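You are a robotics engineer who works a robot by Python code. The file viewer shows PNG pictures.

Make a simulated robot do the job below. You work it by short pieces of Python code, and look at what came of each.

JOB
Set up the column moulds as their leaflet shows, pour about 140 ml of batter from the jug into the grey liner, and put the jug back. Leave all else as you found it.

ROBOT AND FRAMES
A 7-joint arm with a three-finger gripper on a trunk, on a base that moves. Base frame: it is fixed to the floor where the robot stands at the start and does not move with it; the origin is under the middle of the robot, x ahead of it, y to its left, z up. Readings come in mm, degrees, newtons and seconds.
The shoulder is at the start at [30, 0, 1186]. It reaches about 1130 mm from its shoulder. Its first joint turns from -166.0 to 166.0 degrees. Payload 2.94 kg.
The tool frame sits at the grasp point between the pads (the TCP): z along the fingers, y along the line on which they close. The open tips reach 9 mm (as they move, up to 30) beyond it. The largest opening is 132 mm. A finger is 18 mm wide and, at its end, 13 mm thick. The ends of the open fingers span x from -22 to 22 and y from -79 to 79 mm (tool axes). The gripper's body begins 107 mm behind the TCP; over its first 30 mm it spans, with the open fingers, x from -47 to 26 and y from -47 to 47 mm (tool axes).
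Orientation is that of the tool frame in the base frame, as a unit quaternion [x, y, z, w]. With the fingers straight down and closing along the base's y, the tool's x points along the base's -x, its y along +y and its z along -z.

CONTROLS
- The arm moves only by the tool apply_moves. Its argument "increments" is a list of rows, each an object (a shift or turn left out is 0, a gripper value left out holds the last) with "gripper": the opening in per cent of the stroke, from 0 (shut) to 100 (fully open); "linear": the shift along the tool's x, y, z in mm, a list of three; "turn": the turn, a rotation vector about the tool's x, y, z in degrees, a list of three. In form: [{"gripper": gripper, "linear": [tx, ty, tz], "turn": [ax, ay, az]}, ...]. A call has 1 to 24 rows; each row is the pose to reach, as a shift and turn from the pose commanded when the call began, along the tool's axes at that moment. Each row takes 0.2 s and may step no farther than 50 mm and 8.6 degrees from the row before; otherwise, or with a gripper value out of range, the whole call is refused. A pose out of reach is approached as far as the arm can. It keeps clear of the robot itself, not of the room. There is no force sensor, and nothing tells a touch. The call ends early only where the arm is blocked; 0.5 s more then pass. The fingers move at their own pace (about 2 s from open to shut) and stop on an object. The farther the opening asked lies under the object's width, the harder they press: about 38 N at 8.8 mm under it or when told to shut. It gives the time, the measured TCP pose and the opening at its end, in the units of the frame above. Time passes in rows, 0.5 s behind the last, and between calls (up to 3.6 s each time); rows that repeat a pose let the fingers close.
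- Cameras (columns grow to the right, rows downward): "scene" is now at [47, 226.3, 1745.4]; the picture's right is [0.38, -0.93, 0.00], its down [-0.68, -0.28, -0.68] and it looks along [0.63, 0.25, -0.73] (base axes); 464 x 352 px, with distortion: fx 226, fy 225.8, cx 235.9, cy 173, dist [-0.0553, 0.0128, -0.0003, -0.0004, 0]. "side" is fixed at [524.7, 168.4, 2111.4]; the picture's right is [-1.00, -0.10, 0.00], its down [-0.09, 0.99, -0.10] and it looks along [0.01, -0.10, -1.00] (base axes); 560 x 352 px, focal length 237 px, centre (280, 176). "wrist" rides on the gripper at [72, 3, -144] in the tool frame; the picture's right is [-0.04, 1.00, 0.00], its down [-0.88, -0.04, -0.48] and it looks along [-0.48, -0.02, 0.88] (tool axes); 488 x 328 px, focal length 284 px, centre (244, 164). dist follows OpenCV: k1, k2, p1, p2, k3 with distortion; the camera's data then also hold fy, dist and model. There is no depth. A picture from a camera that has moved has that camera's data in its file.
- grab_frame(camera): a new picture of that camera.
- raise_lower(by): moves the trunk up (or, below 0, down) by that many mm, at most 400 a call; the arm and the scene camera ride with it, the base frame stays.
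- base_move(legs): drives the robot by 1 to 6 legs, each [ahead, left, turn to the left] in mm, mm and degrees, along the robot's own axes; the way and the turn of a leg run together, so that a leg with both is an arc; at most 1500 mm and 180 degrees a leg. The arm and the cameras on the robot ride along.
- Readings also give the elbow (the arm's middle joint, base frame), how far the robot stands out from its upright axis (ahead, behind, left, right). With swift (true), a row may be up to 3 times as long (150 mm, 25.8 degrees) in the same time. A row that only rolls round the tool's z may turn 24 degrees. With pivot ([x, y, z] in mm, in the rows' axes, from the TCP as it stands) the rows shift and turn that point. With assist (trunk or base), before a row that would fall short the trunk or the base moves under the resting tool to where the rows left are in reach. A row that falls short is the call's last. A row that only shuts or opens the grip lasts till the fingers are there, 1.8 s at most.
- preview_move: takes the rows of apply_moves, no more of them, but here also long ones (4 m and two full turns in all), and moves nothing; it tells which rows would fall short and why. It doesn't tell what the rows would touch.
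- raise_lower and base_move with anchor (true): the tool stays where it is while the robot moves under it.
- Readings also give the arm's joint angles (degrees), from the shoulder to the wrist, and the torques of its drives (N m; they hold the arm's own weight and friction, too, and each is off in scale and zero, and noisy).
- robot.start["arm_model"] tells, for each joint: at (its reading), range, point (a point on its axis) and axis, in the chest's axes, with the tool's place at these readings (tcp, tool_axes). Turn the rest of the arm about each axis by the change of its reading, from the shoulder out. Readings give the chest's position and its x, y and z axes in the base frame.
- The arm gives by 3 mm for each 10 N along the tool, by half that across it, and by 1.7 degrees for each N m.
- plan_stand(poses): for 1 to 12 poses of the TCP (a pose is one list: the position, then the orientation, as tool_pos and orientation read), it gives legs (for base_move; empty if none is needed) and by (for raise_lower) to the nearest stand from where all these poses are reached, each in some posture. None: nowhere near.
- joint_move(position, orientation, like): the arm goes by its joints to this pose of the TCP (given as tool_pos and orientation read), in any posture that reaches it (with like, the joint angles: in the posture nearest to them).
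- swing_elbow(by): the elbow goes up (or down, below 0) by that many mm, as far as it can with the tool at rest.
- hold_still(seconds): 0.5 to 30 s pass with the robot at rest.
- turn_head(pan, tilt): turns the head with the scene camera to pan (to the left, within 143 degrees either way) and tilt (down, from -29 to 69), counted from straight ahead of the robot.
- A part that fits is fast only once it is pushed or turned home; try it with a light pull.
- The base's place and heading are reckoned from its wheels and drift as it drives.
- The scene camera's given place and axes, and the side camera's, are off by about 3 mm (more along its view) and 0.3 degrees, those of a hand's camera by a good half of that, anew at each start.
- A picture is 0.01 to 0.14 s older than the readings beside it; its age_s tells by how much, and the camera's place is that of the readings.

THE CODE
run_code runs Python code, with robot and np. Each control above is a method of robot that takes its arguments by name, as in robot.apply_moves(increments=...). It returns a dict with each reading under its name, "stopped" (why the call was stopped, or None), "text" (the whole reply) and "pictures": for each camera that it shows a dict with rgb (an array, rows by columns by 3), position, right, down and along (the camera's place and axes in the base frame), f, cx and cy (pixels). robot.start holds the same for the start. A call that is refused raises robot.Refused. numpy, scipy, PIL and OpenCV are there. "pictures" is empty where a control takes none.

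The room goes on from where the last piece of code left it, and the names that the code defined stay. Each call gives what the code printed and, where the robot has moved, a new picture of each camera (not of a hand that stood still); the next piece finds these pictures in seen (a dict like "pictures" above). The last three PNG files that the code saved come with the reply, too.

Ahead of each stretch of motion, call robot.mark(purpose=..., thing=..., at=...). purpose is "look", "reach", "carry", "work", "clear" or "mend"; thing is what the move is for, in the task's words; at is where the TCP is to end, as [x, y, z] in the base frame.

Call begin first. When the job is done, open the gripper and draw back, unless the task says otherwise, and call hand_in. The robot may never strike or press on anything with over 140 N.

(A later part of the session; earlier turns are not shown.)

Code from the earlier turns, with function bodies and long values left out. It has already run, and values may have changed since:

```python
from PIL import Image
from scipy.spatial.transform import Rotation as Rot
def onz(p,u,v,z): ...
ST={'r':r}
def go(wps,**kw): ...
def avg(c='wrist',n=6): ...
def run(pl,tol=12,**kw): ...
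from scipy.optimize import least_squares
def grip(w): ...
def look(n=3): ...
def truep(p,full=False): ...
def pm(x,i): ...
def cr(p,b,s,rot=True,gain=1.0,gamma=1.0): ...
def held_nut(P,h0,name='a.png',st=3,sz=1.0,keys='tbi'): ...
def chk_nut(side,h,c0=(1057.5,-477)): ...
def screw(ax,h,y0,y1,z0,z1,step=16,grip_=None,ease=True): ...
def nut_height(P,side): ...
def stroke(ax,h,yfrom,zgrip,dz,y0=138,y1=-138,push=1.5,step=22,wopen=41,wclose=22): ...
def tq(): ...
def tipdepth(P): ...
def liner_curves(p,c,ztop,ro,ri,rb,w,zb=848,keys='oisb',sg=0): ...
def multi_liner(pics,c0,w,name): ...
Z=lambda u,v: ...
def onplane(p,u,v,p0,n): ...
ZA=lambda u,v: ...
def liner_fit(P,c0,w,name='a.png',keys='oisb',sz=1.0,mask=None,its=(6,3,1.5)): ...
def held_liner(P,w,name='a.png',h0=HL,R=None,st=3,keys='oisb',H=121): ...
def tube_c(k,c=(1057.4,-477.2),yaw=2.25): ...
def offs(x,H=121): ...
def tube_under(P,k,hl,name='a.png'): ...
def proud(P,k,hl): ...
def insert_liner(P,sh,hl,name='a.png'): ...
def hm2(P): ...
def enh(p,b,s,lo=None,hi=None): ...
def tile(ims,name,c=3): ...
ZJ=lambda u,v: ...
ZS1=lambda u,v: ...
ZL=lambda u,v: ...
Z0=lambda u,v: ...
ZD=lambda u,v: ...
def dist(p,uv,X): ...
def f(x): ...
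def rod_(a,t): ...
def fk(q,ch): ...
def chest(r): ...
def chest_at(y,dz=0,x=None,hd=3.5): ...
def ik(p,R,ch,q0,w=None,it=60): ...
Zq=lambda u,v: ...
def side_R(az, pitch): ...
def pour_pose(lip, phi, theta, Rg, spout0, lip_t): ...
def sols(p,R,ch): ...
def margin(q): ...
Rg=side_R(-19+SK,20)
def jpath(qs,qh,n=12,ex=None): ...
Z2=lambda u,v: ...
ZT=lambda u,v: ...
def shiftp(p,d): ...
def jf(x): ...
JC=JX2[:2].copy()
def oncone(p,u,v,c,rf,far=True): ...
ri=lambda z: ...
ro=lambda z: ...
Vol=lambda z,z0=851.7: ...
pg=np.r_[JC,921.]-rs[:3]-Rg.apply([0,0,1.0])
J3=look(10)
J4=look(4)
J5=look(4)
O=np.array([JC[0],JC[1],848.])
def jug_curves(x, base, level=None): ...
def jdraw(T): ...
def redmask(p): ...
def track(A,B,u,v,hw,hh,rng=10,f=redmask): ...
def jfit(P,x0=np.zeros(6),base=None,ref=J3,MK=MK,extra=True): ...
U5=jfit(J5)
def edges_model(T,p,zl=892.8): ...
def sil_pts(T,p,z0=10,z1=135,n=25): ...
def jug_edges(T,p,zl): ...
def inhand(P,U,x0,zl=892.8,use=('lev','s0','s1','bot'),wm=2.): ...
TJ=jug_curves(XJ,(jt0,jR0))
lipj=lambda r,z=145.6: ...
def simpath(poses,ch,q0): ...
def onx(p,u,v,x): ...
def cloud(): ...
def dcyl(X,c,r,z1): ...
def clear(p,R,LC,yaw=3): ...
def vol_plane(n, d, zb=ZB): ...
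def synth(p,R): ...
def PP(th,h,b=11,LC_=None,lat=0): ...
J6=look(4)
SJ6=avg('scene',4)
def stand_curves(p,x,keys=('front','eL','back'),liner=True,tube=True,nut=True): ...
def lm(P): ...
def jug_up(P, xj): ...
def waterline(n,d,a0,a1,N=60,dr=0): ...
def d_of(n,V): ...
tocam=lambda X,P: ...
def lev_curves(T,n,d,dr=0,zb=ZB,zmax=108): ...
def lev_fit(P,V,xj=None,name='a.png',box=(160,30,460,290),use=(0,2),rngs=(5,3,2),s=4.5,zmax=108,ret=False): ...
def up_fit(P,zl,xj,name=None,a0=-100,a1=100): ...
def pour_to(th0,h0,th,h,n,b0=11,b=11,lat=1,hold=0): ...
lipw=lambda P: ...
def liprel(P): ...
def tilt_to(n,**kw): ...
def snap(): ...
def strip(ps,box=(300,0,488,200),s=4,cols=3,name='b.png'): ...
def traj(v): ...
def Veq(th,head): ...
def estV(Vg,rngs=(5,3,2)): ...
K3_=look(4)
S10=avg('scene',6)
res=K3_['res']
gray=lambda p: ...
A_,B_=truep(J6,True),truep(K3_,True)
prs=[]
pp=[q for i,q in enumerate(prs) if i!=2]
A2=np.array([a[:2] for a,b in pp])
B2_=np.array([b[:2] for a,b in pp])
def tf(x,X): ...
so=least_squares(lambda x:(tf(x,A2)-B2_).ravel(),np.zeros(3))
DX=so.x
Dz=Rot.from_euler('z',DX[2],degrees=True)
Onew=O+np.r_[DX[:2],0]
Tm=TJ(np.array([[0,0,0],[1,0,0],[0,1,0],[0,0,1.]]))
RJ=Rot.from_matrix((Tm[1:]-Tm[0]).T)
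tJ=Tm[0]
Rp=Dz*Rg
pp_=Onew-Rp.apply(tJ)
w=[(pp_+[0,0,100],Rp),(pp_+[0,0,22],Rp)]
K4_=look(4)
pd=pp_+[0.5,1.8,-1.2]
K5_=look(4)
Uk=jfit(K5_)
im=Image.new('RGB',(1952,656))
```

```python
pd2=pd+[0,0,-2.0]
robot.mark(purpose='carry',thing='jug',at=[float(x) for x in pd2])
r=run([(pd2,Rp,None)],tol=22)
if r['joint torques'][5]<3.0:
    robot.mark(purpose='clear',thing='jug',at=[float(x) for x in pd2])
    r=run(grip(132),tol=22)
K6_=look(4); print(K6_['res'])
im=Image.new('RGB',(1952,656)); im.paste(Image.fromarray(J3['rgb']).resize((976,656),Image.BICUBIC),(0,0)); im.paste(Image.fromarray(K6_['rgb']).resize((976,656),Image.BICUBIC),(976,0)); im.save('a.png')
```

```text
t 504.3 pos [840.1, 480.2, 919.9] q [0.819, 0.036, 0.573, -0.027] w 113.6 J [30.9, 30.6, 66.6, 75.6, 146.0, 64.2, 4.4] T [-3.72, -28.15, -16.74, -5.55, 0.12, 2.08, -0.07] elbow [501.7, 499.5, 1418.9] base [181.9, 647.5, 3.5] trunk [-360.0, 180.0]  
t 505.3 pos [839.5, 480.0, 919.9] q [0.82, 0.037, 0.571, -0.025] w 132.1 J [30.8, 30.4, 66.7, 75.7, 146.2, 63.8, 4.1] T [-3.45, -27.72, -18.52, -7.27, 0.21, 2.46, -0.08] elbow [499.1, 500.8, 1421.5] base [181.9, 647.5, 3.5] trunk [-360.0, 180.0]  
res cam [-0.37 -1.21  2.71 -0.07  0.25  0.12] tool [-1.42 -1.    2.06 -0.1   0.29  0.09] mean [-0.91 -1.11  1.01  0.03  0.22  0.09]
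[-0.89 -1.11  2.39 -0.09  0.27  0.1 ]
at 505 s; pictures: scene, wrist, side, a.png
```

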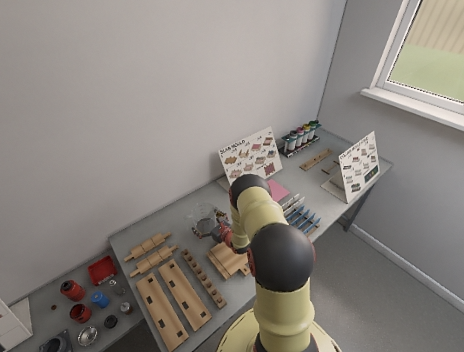

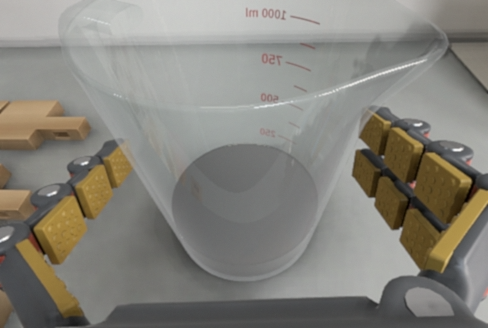

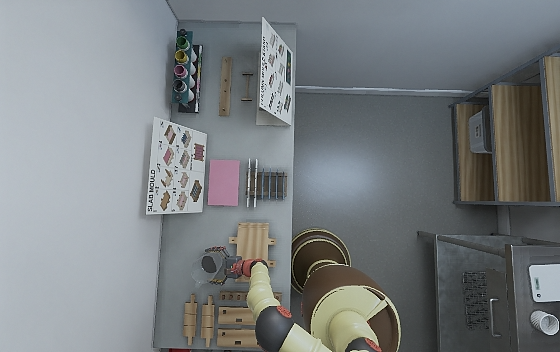

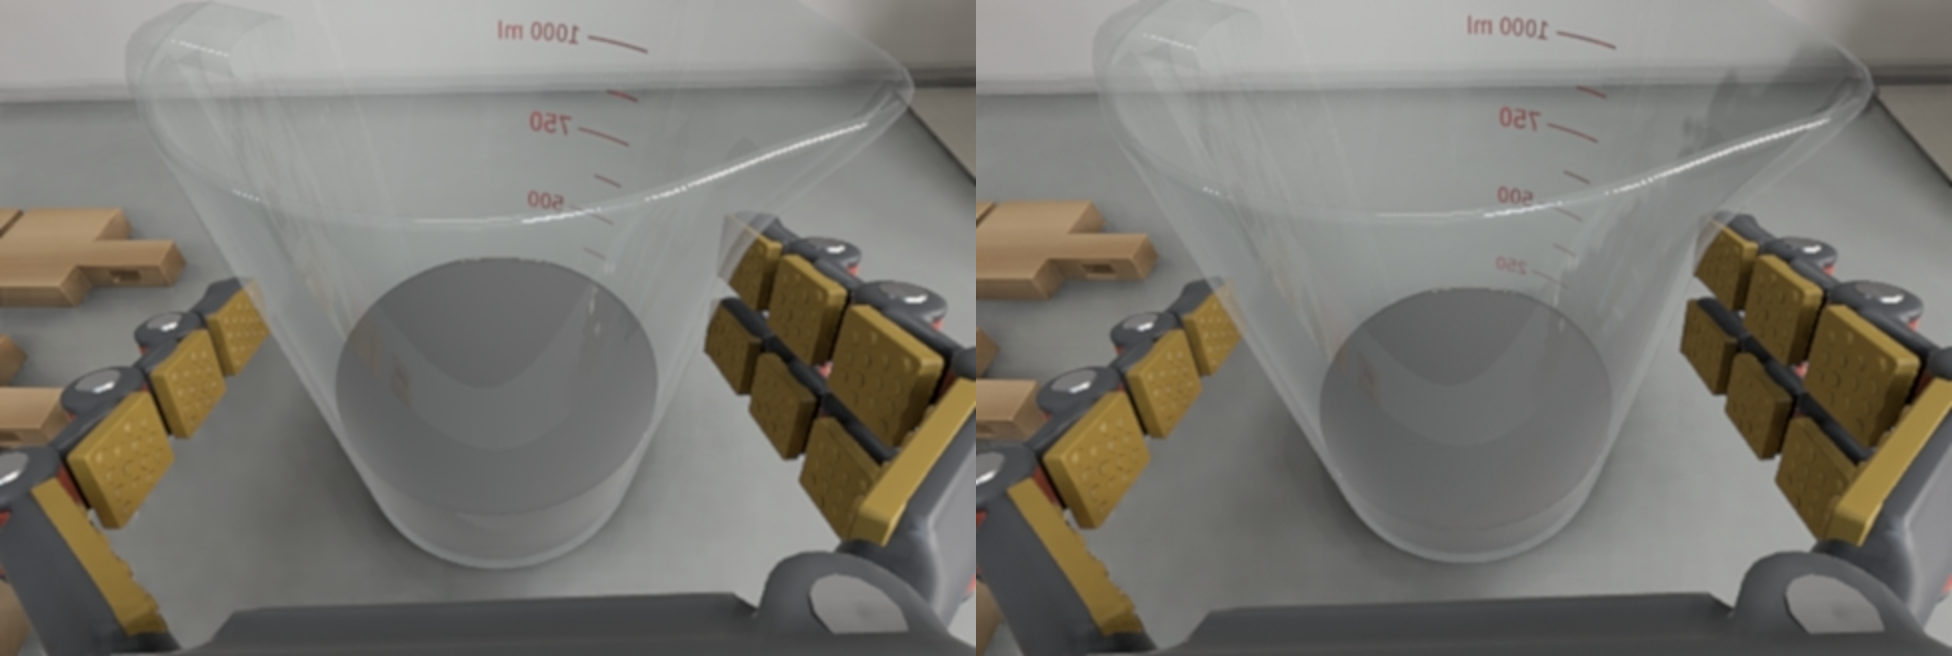

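```python
a=ST['p']+Rp.apply([0,-2,-105]); b=ST['p']+Rp.apply([0,-2,-150])+[0,0,70]
print(a,b)
robot.mark(purpose='clear',thing='jug',at=[float(x) for x in b])
r=go([(a,Rp),(b,Rp)],v=34,acc=11,blend=30)
K7_=look(6); SD11=avg('side',8); S11=avg('scene',8)
Image.fromarray(K7_['rgb']).resize((976,656),Image.BICUBIC).save('a.png')
s0=robot.start['pictures']['side']
im=Image.new('RGB',(1440,1408)); 
for i,p in enumerate((s0,SD11)): im.paste(Image.fromarray(p['rgb']).crop((135,0,315,352)).resize((720,1408),Image.BICUBIC),(720*i,0))
im.save('b.png')
enh(S11,(240,100,400,220),8).save('c.png')
```

```text
[742.45 474.34 953.75] [ 700.33  470.63 1039.14]
t 507.4 pos [698.4, 468.9, 1040.1] q [0.82, 0.037, 0.57, -0.024] w 132.1 J [44.2, 4.9, 68.1, 103.5, 133.5, 67.2, 2.5] T [-2.53, -19.85, -17.85, -5.24, 0.0, 2.65, -0.17] elbow [395.1, 491.3, 1546.8] base [181.9, 647.5, 3.5] trunk [-360.0, 180.0]  
res cam [-1.26 -2.26  2.01 -0.13  0.4   0.01] tool [-1.93 -1.73  0.96 -0.2   0.38  0.02] mean [-1.07 -1.06  1.17 -0.01  0.23  0.08]
at 507 s; pictures: scene, wrist, side, a.png, b.png, c.png
```

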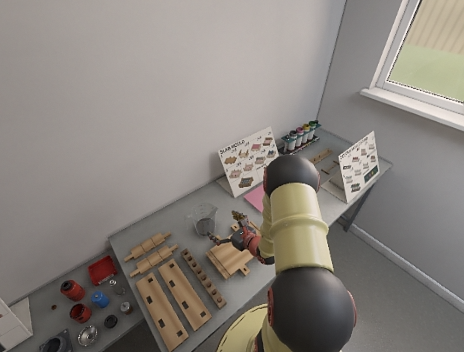

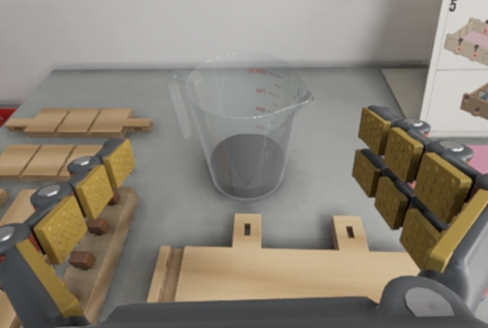

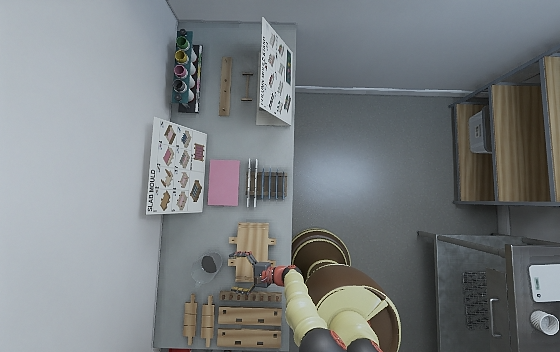

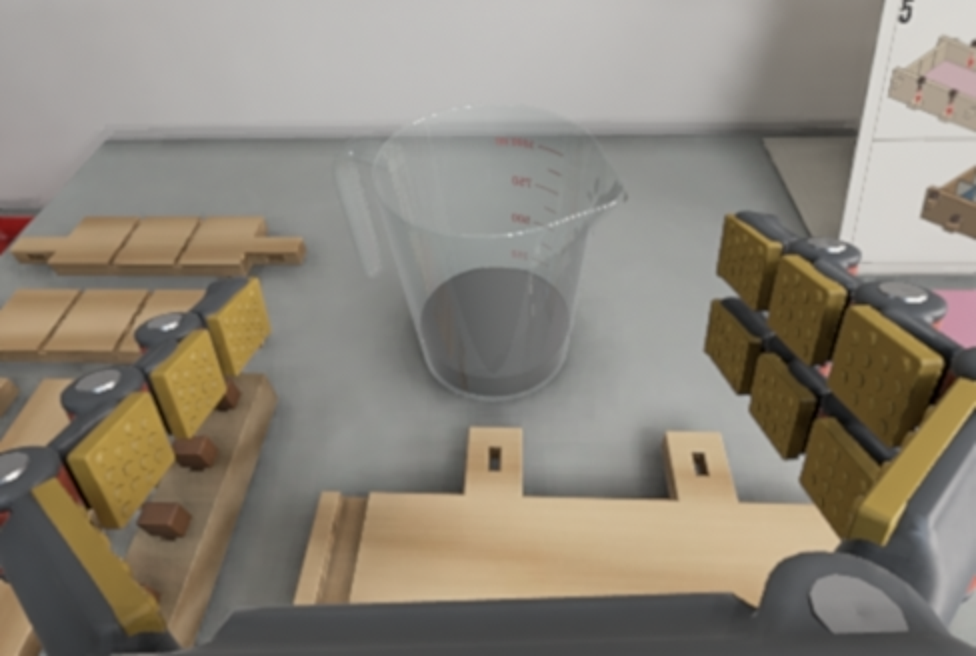

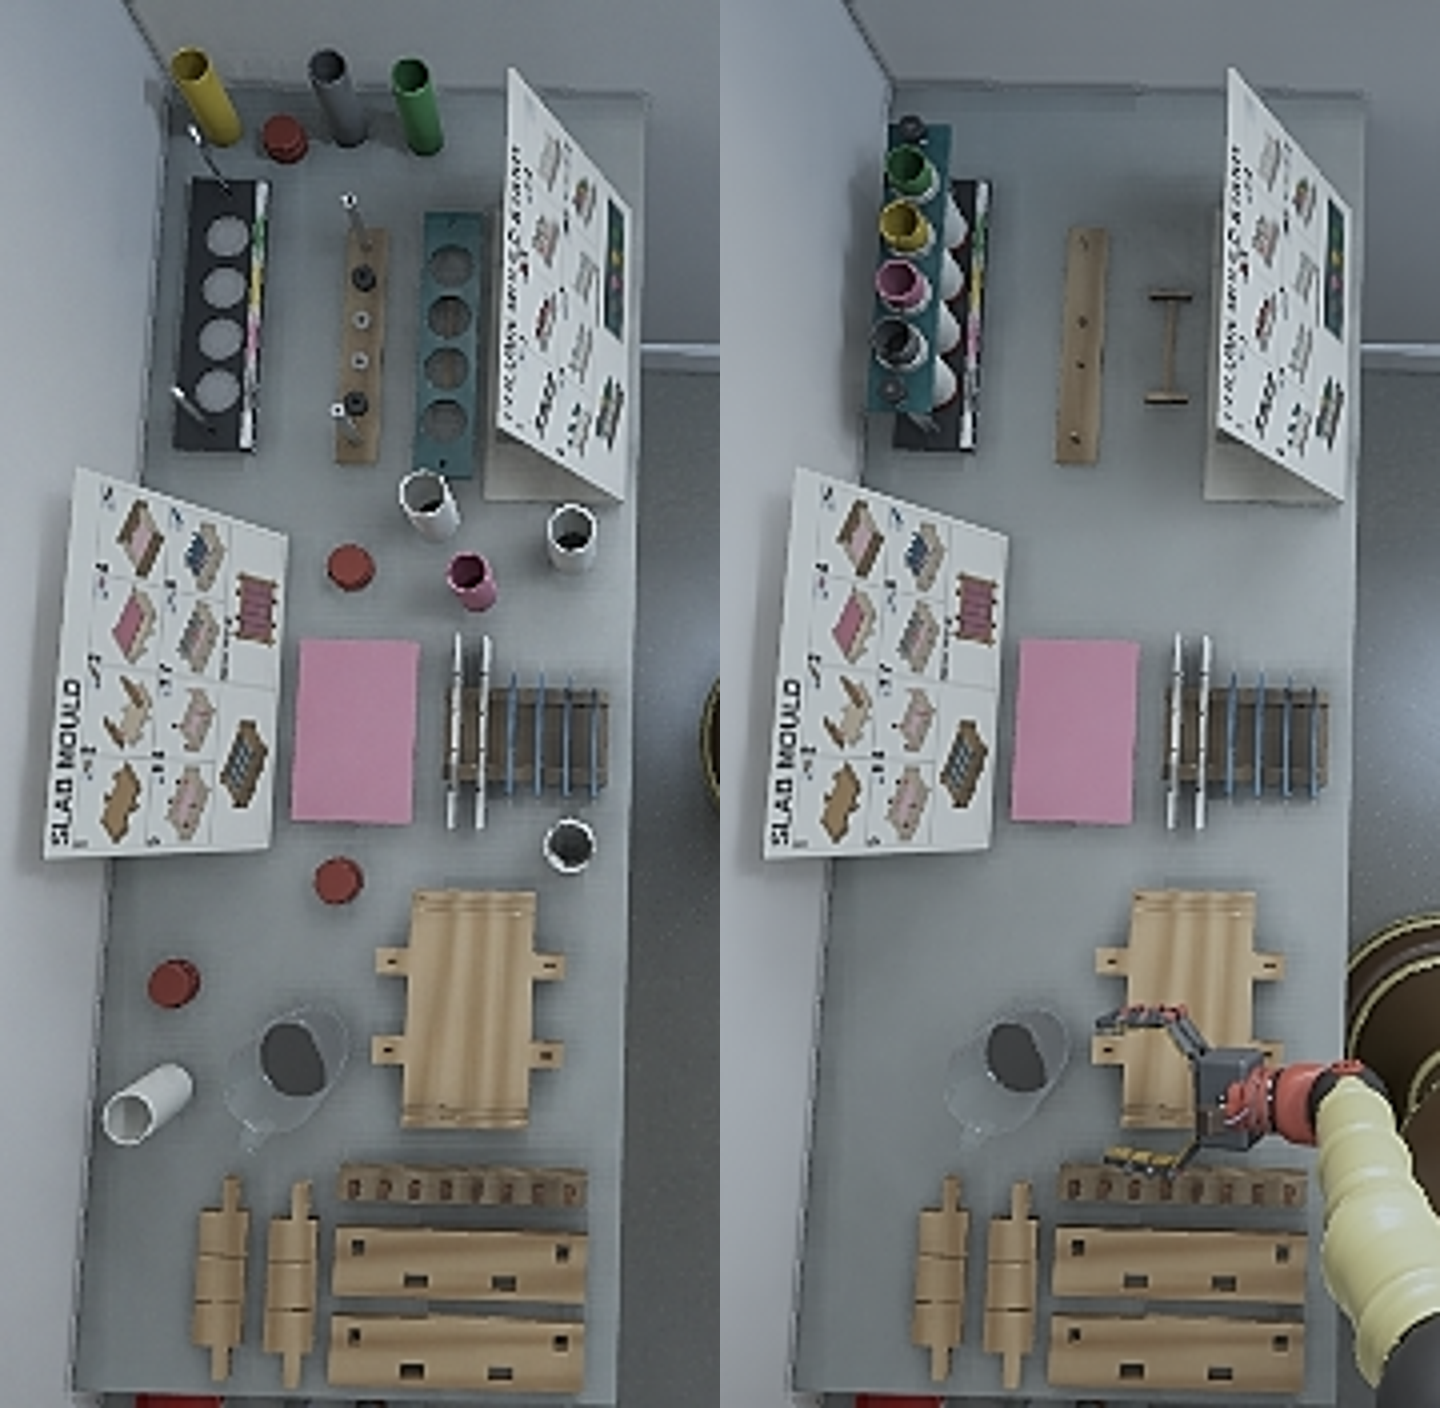

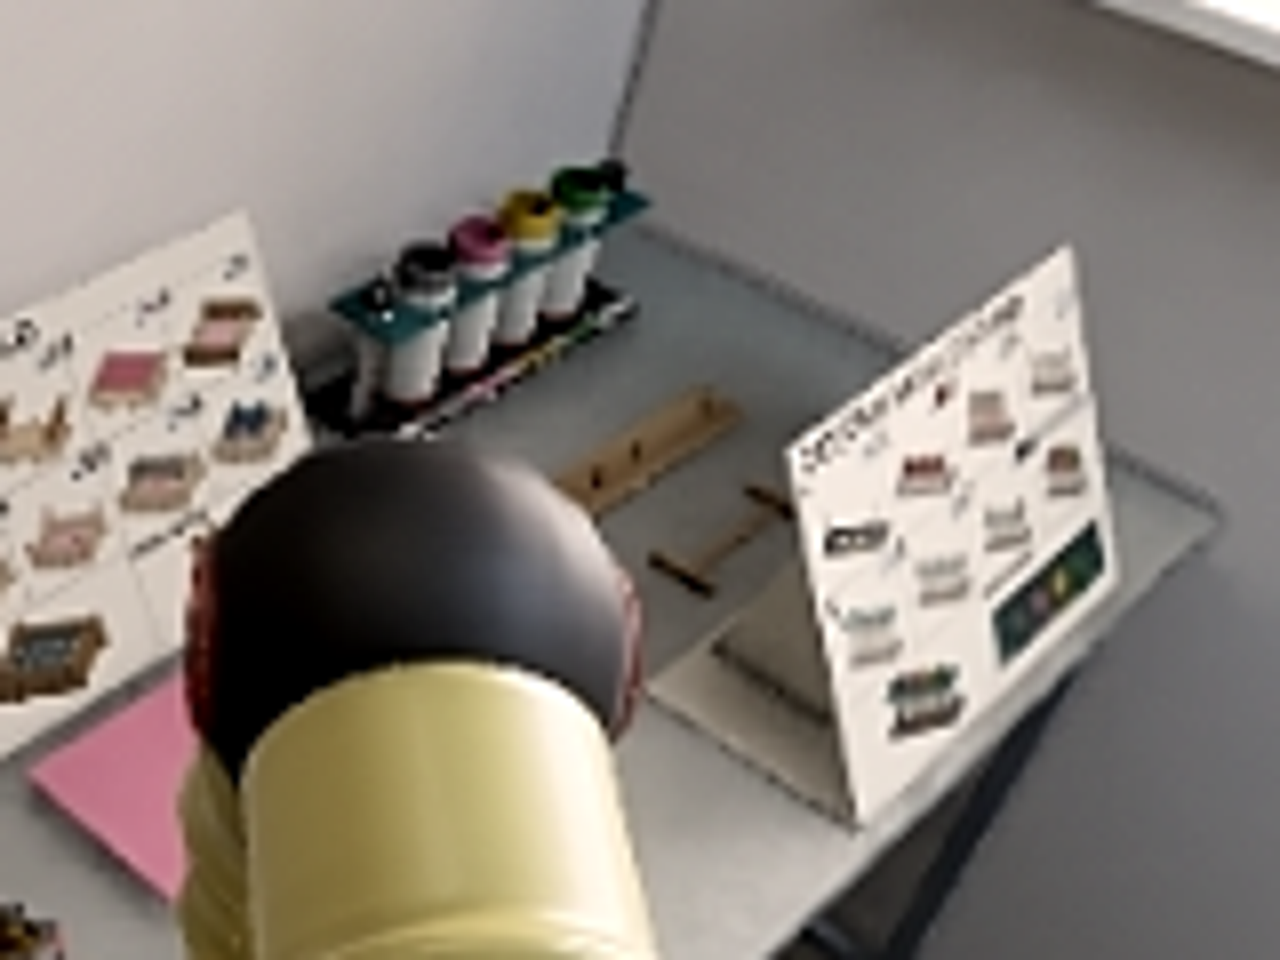

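Request:
hand_in()

```text
Handed in.
```

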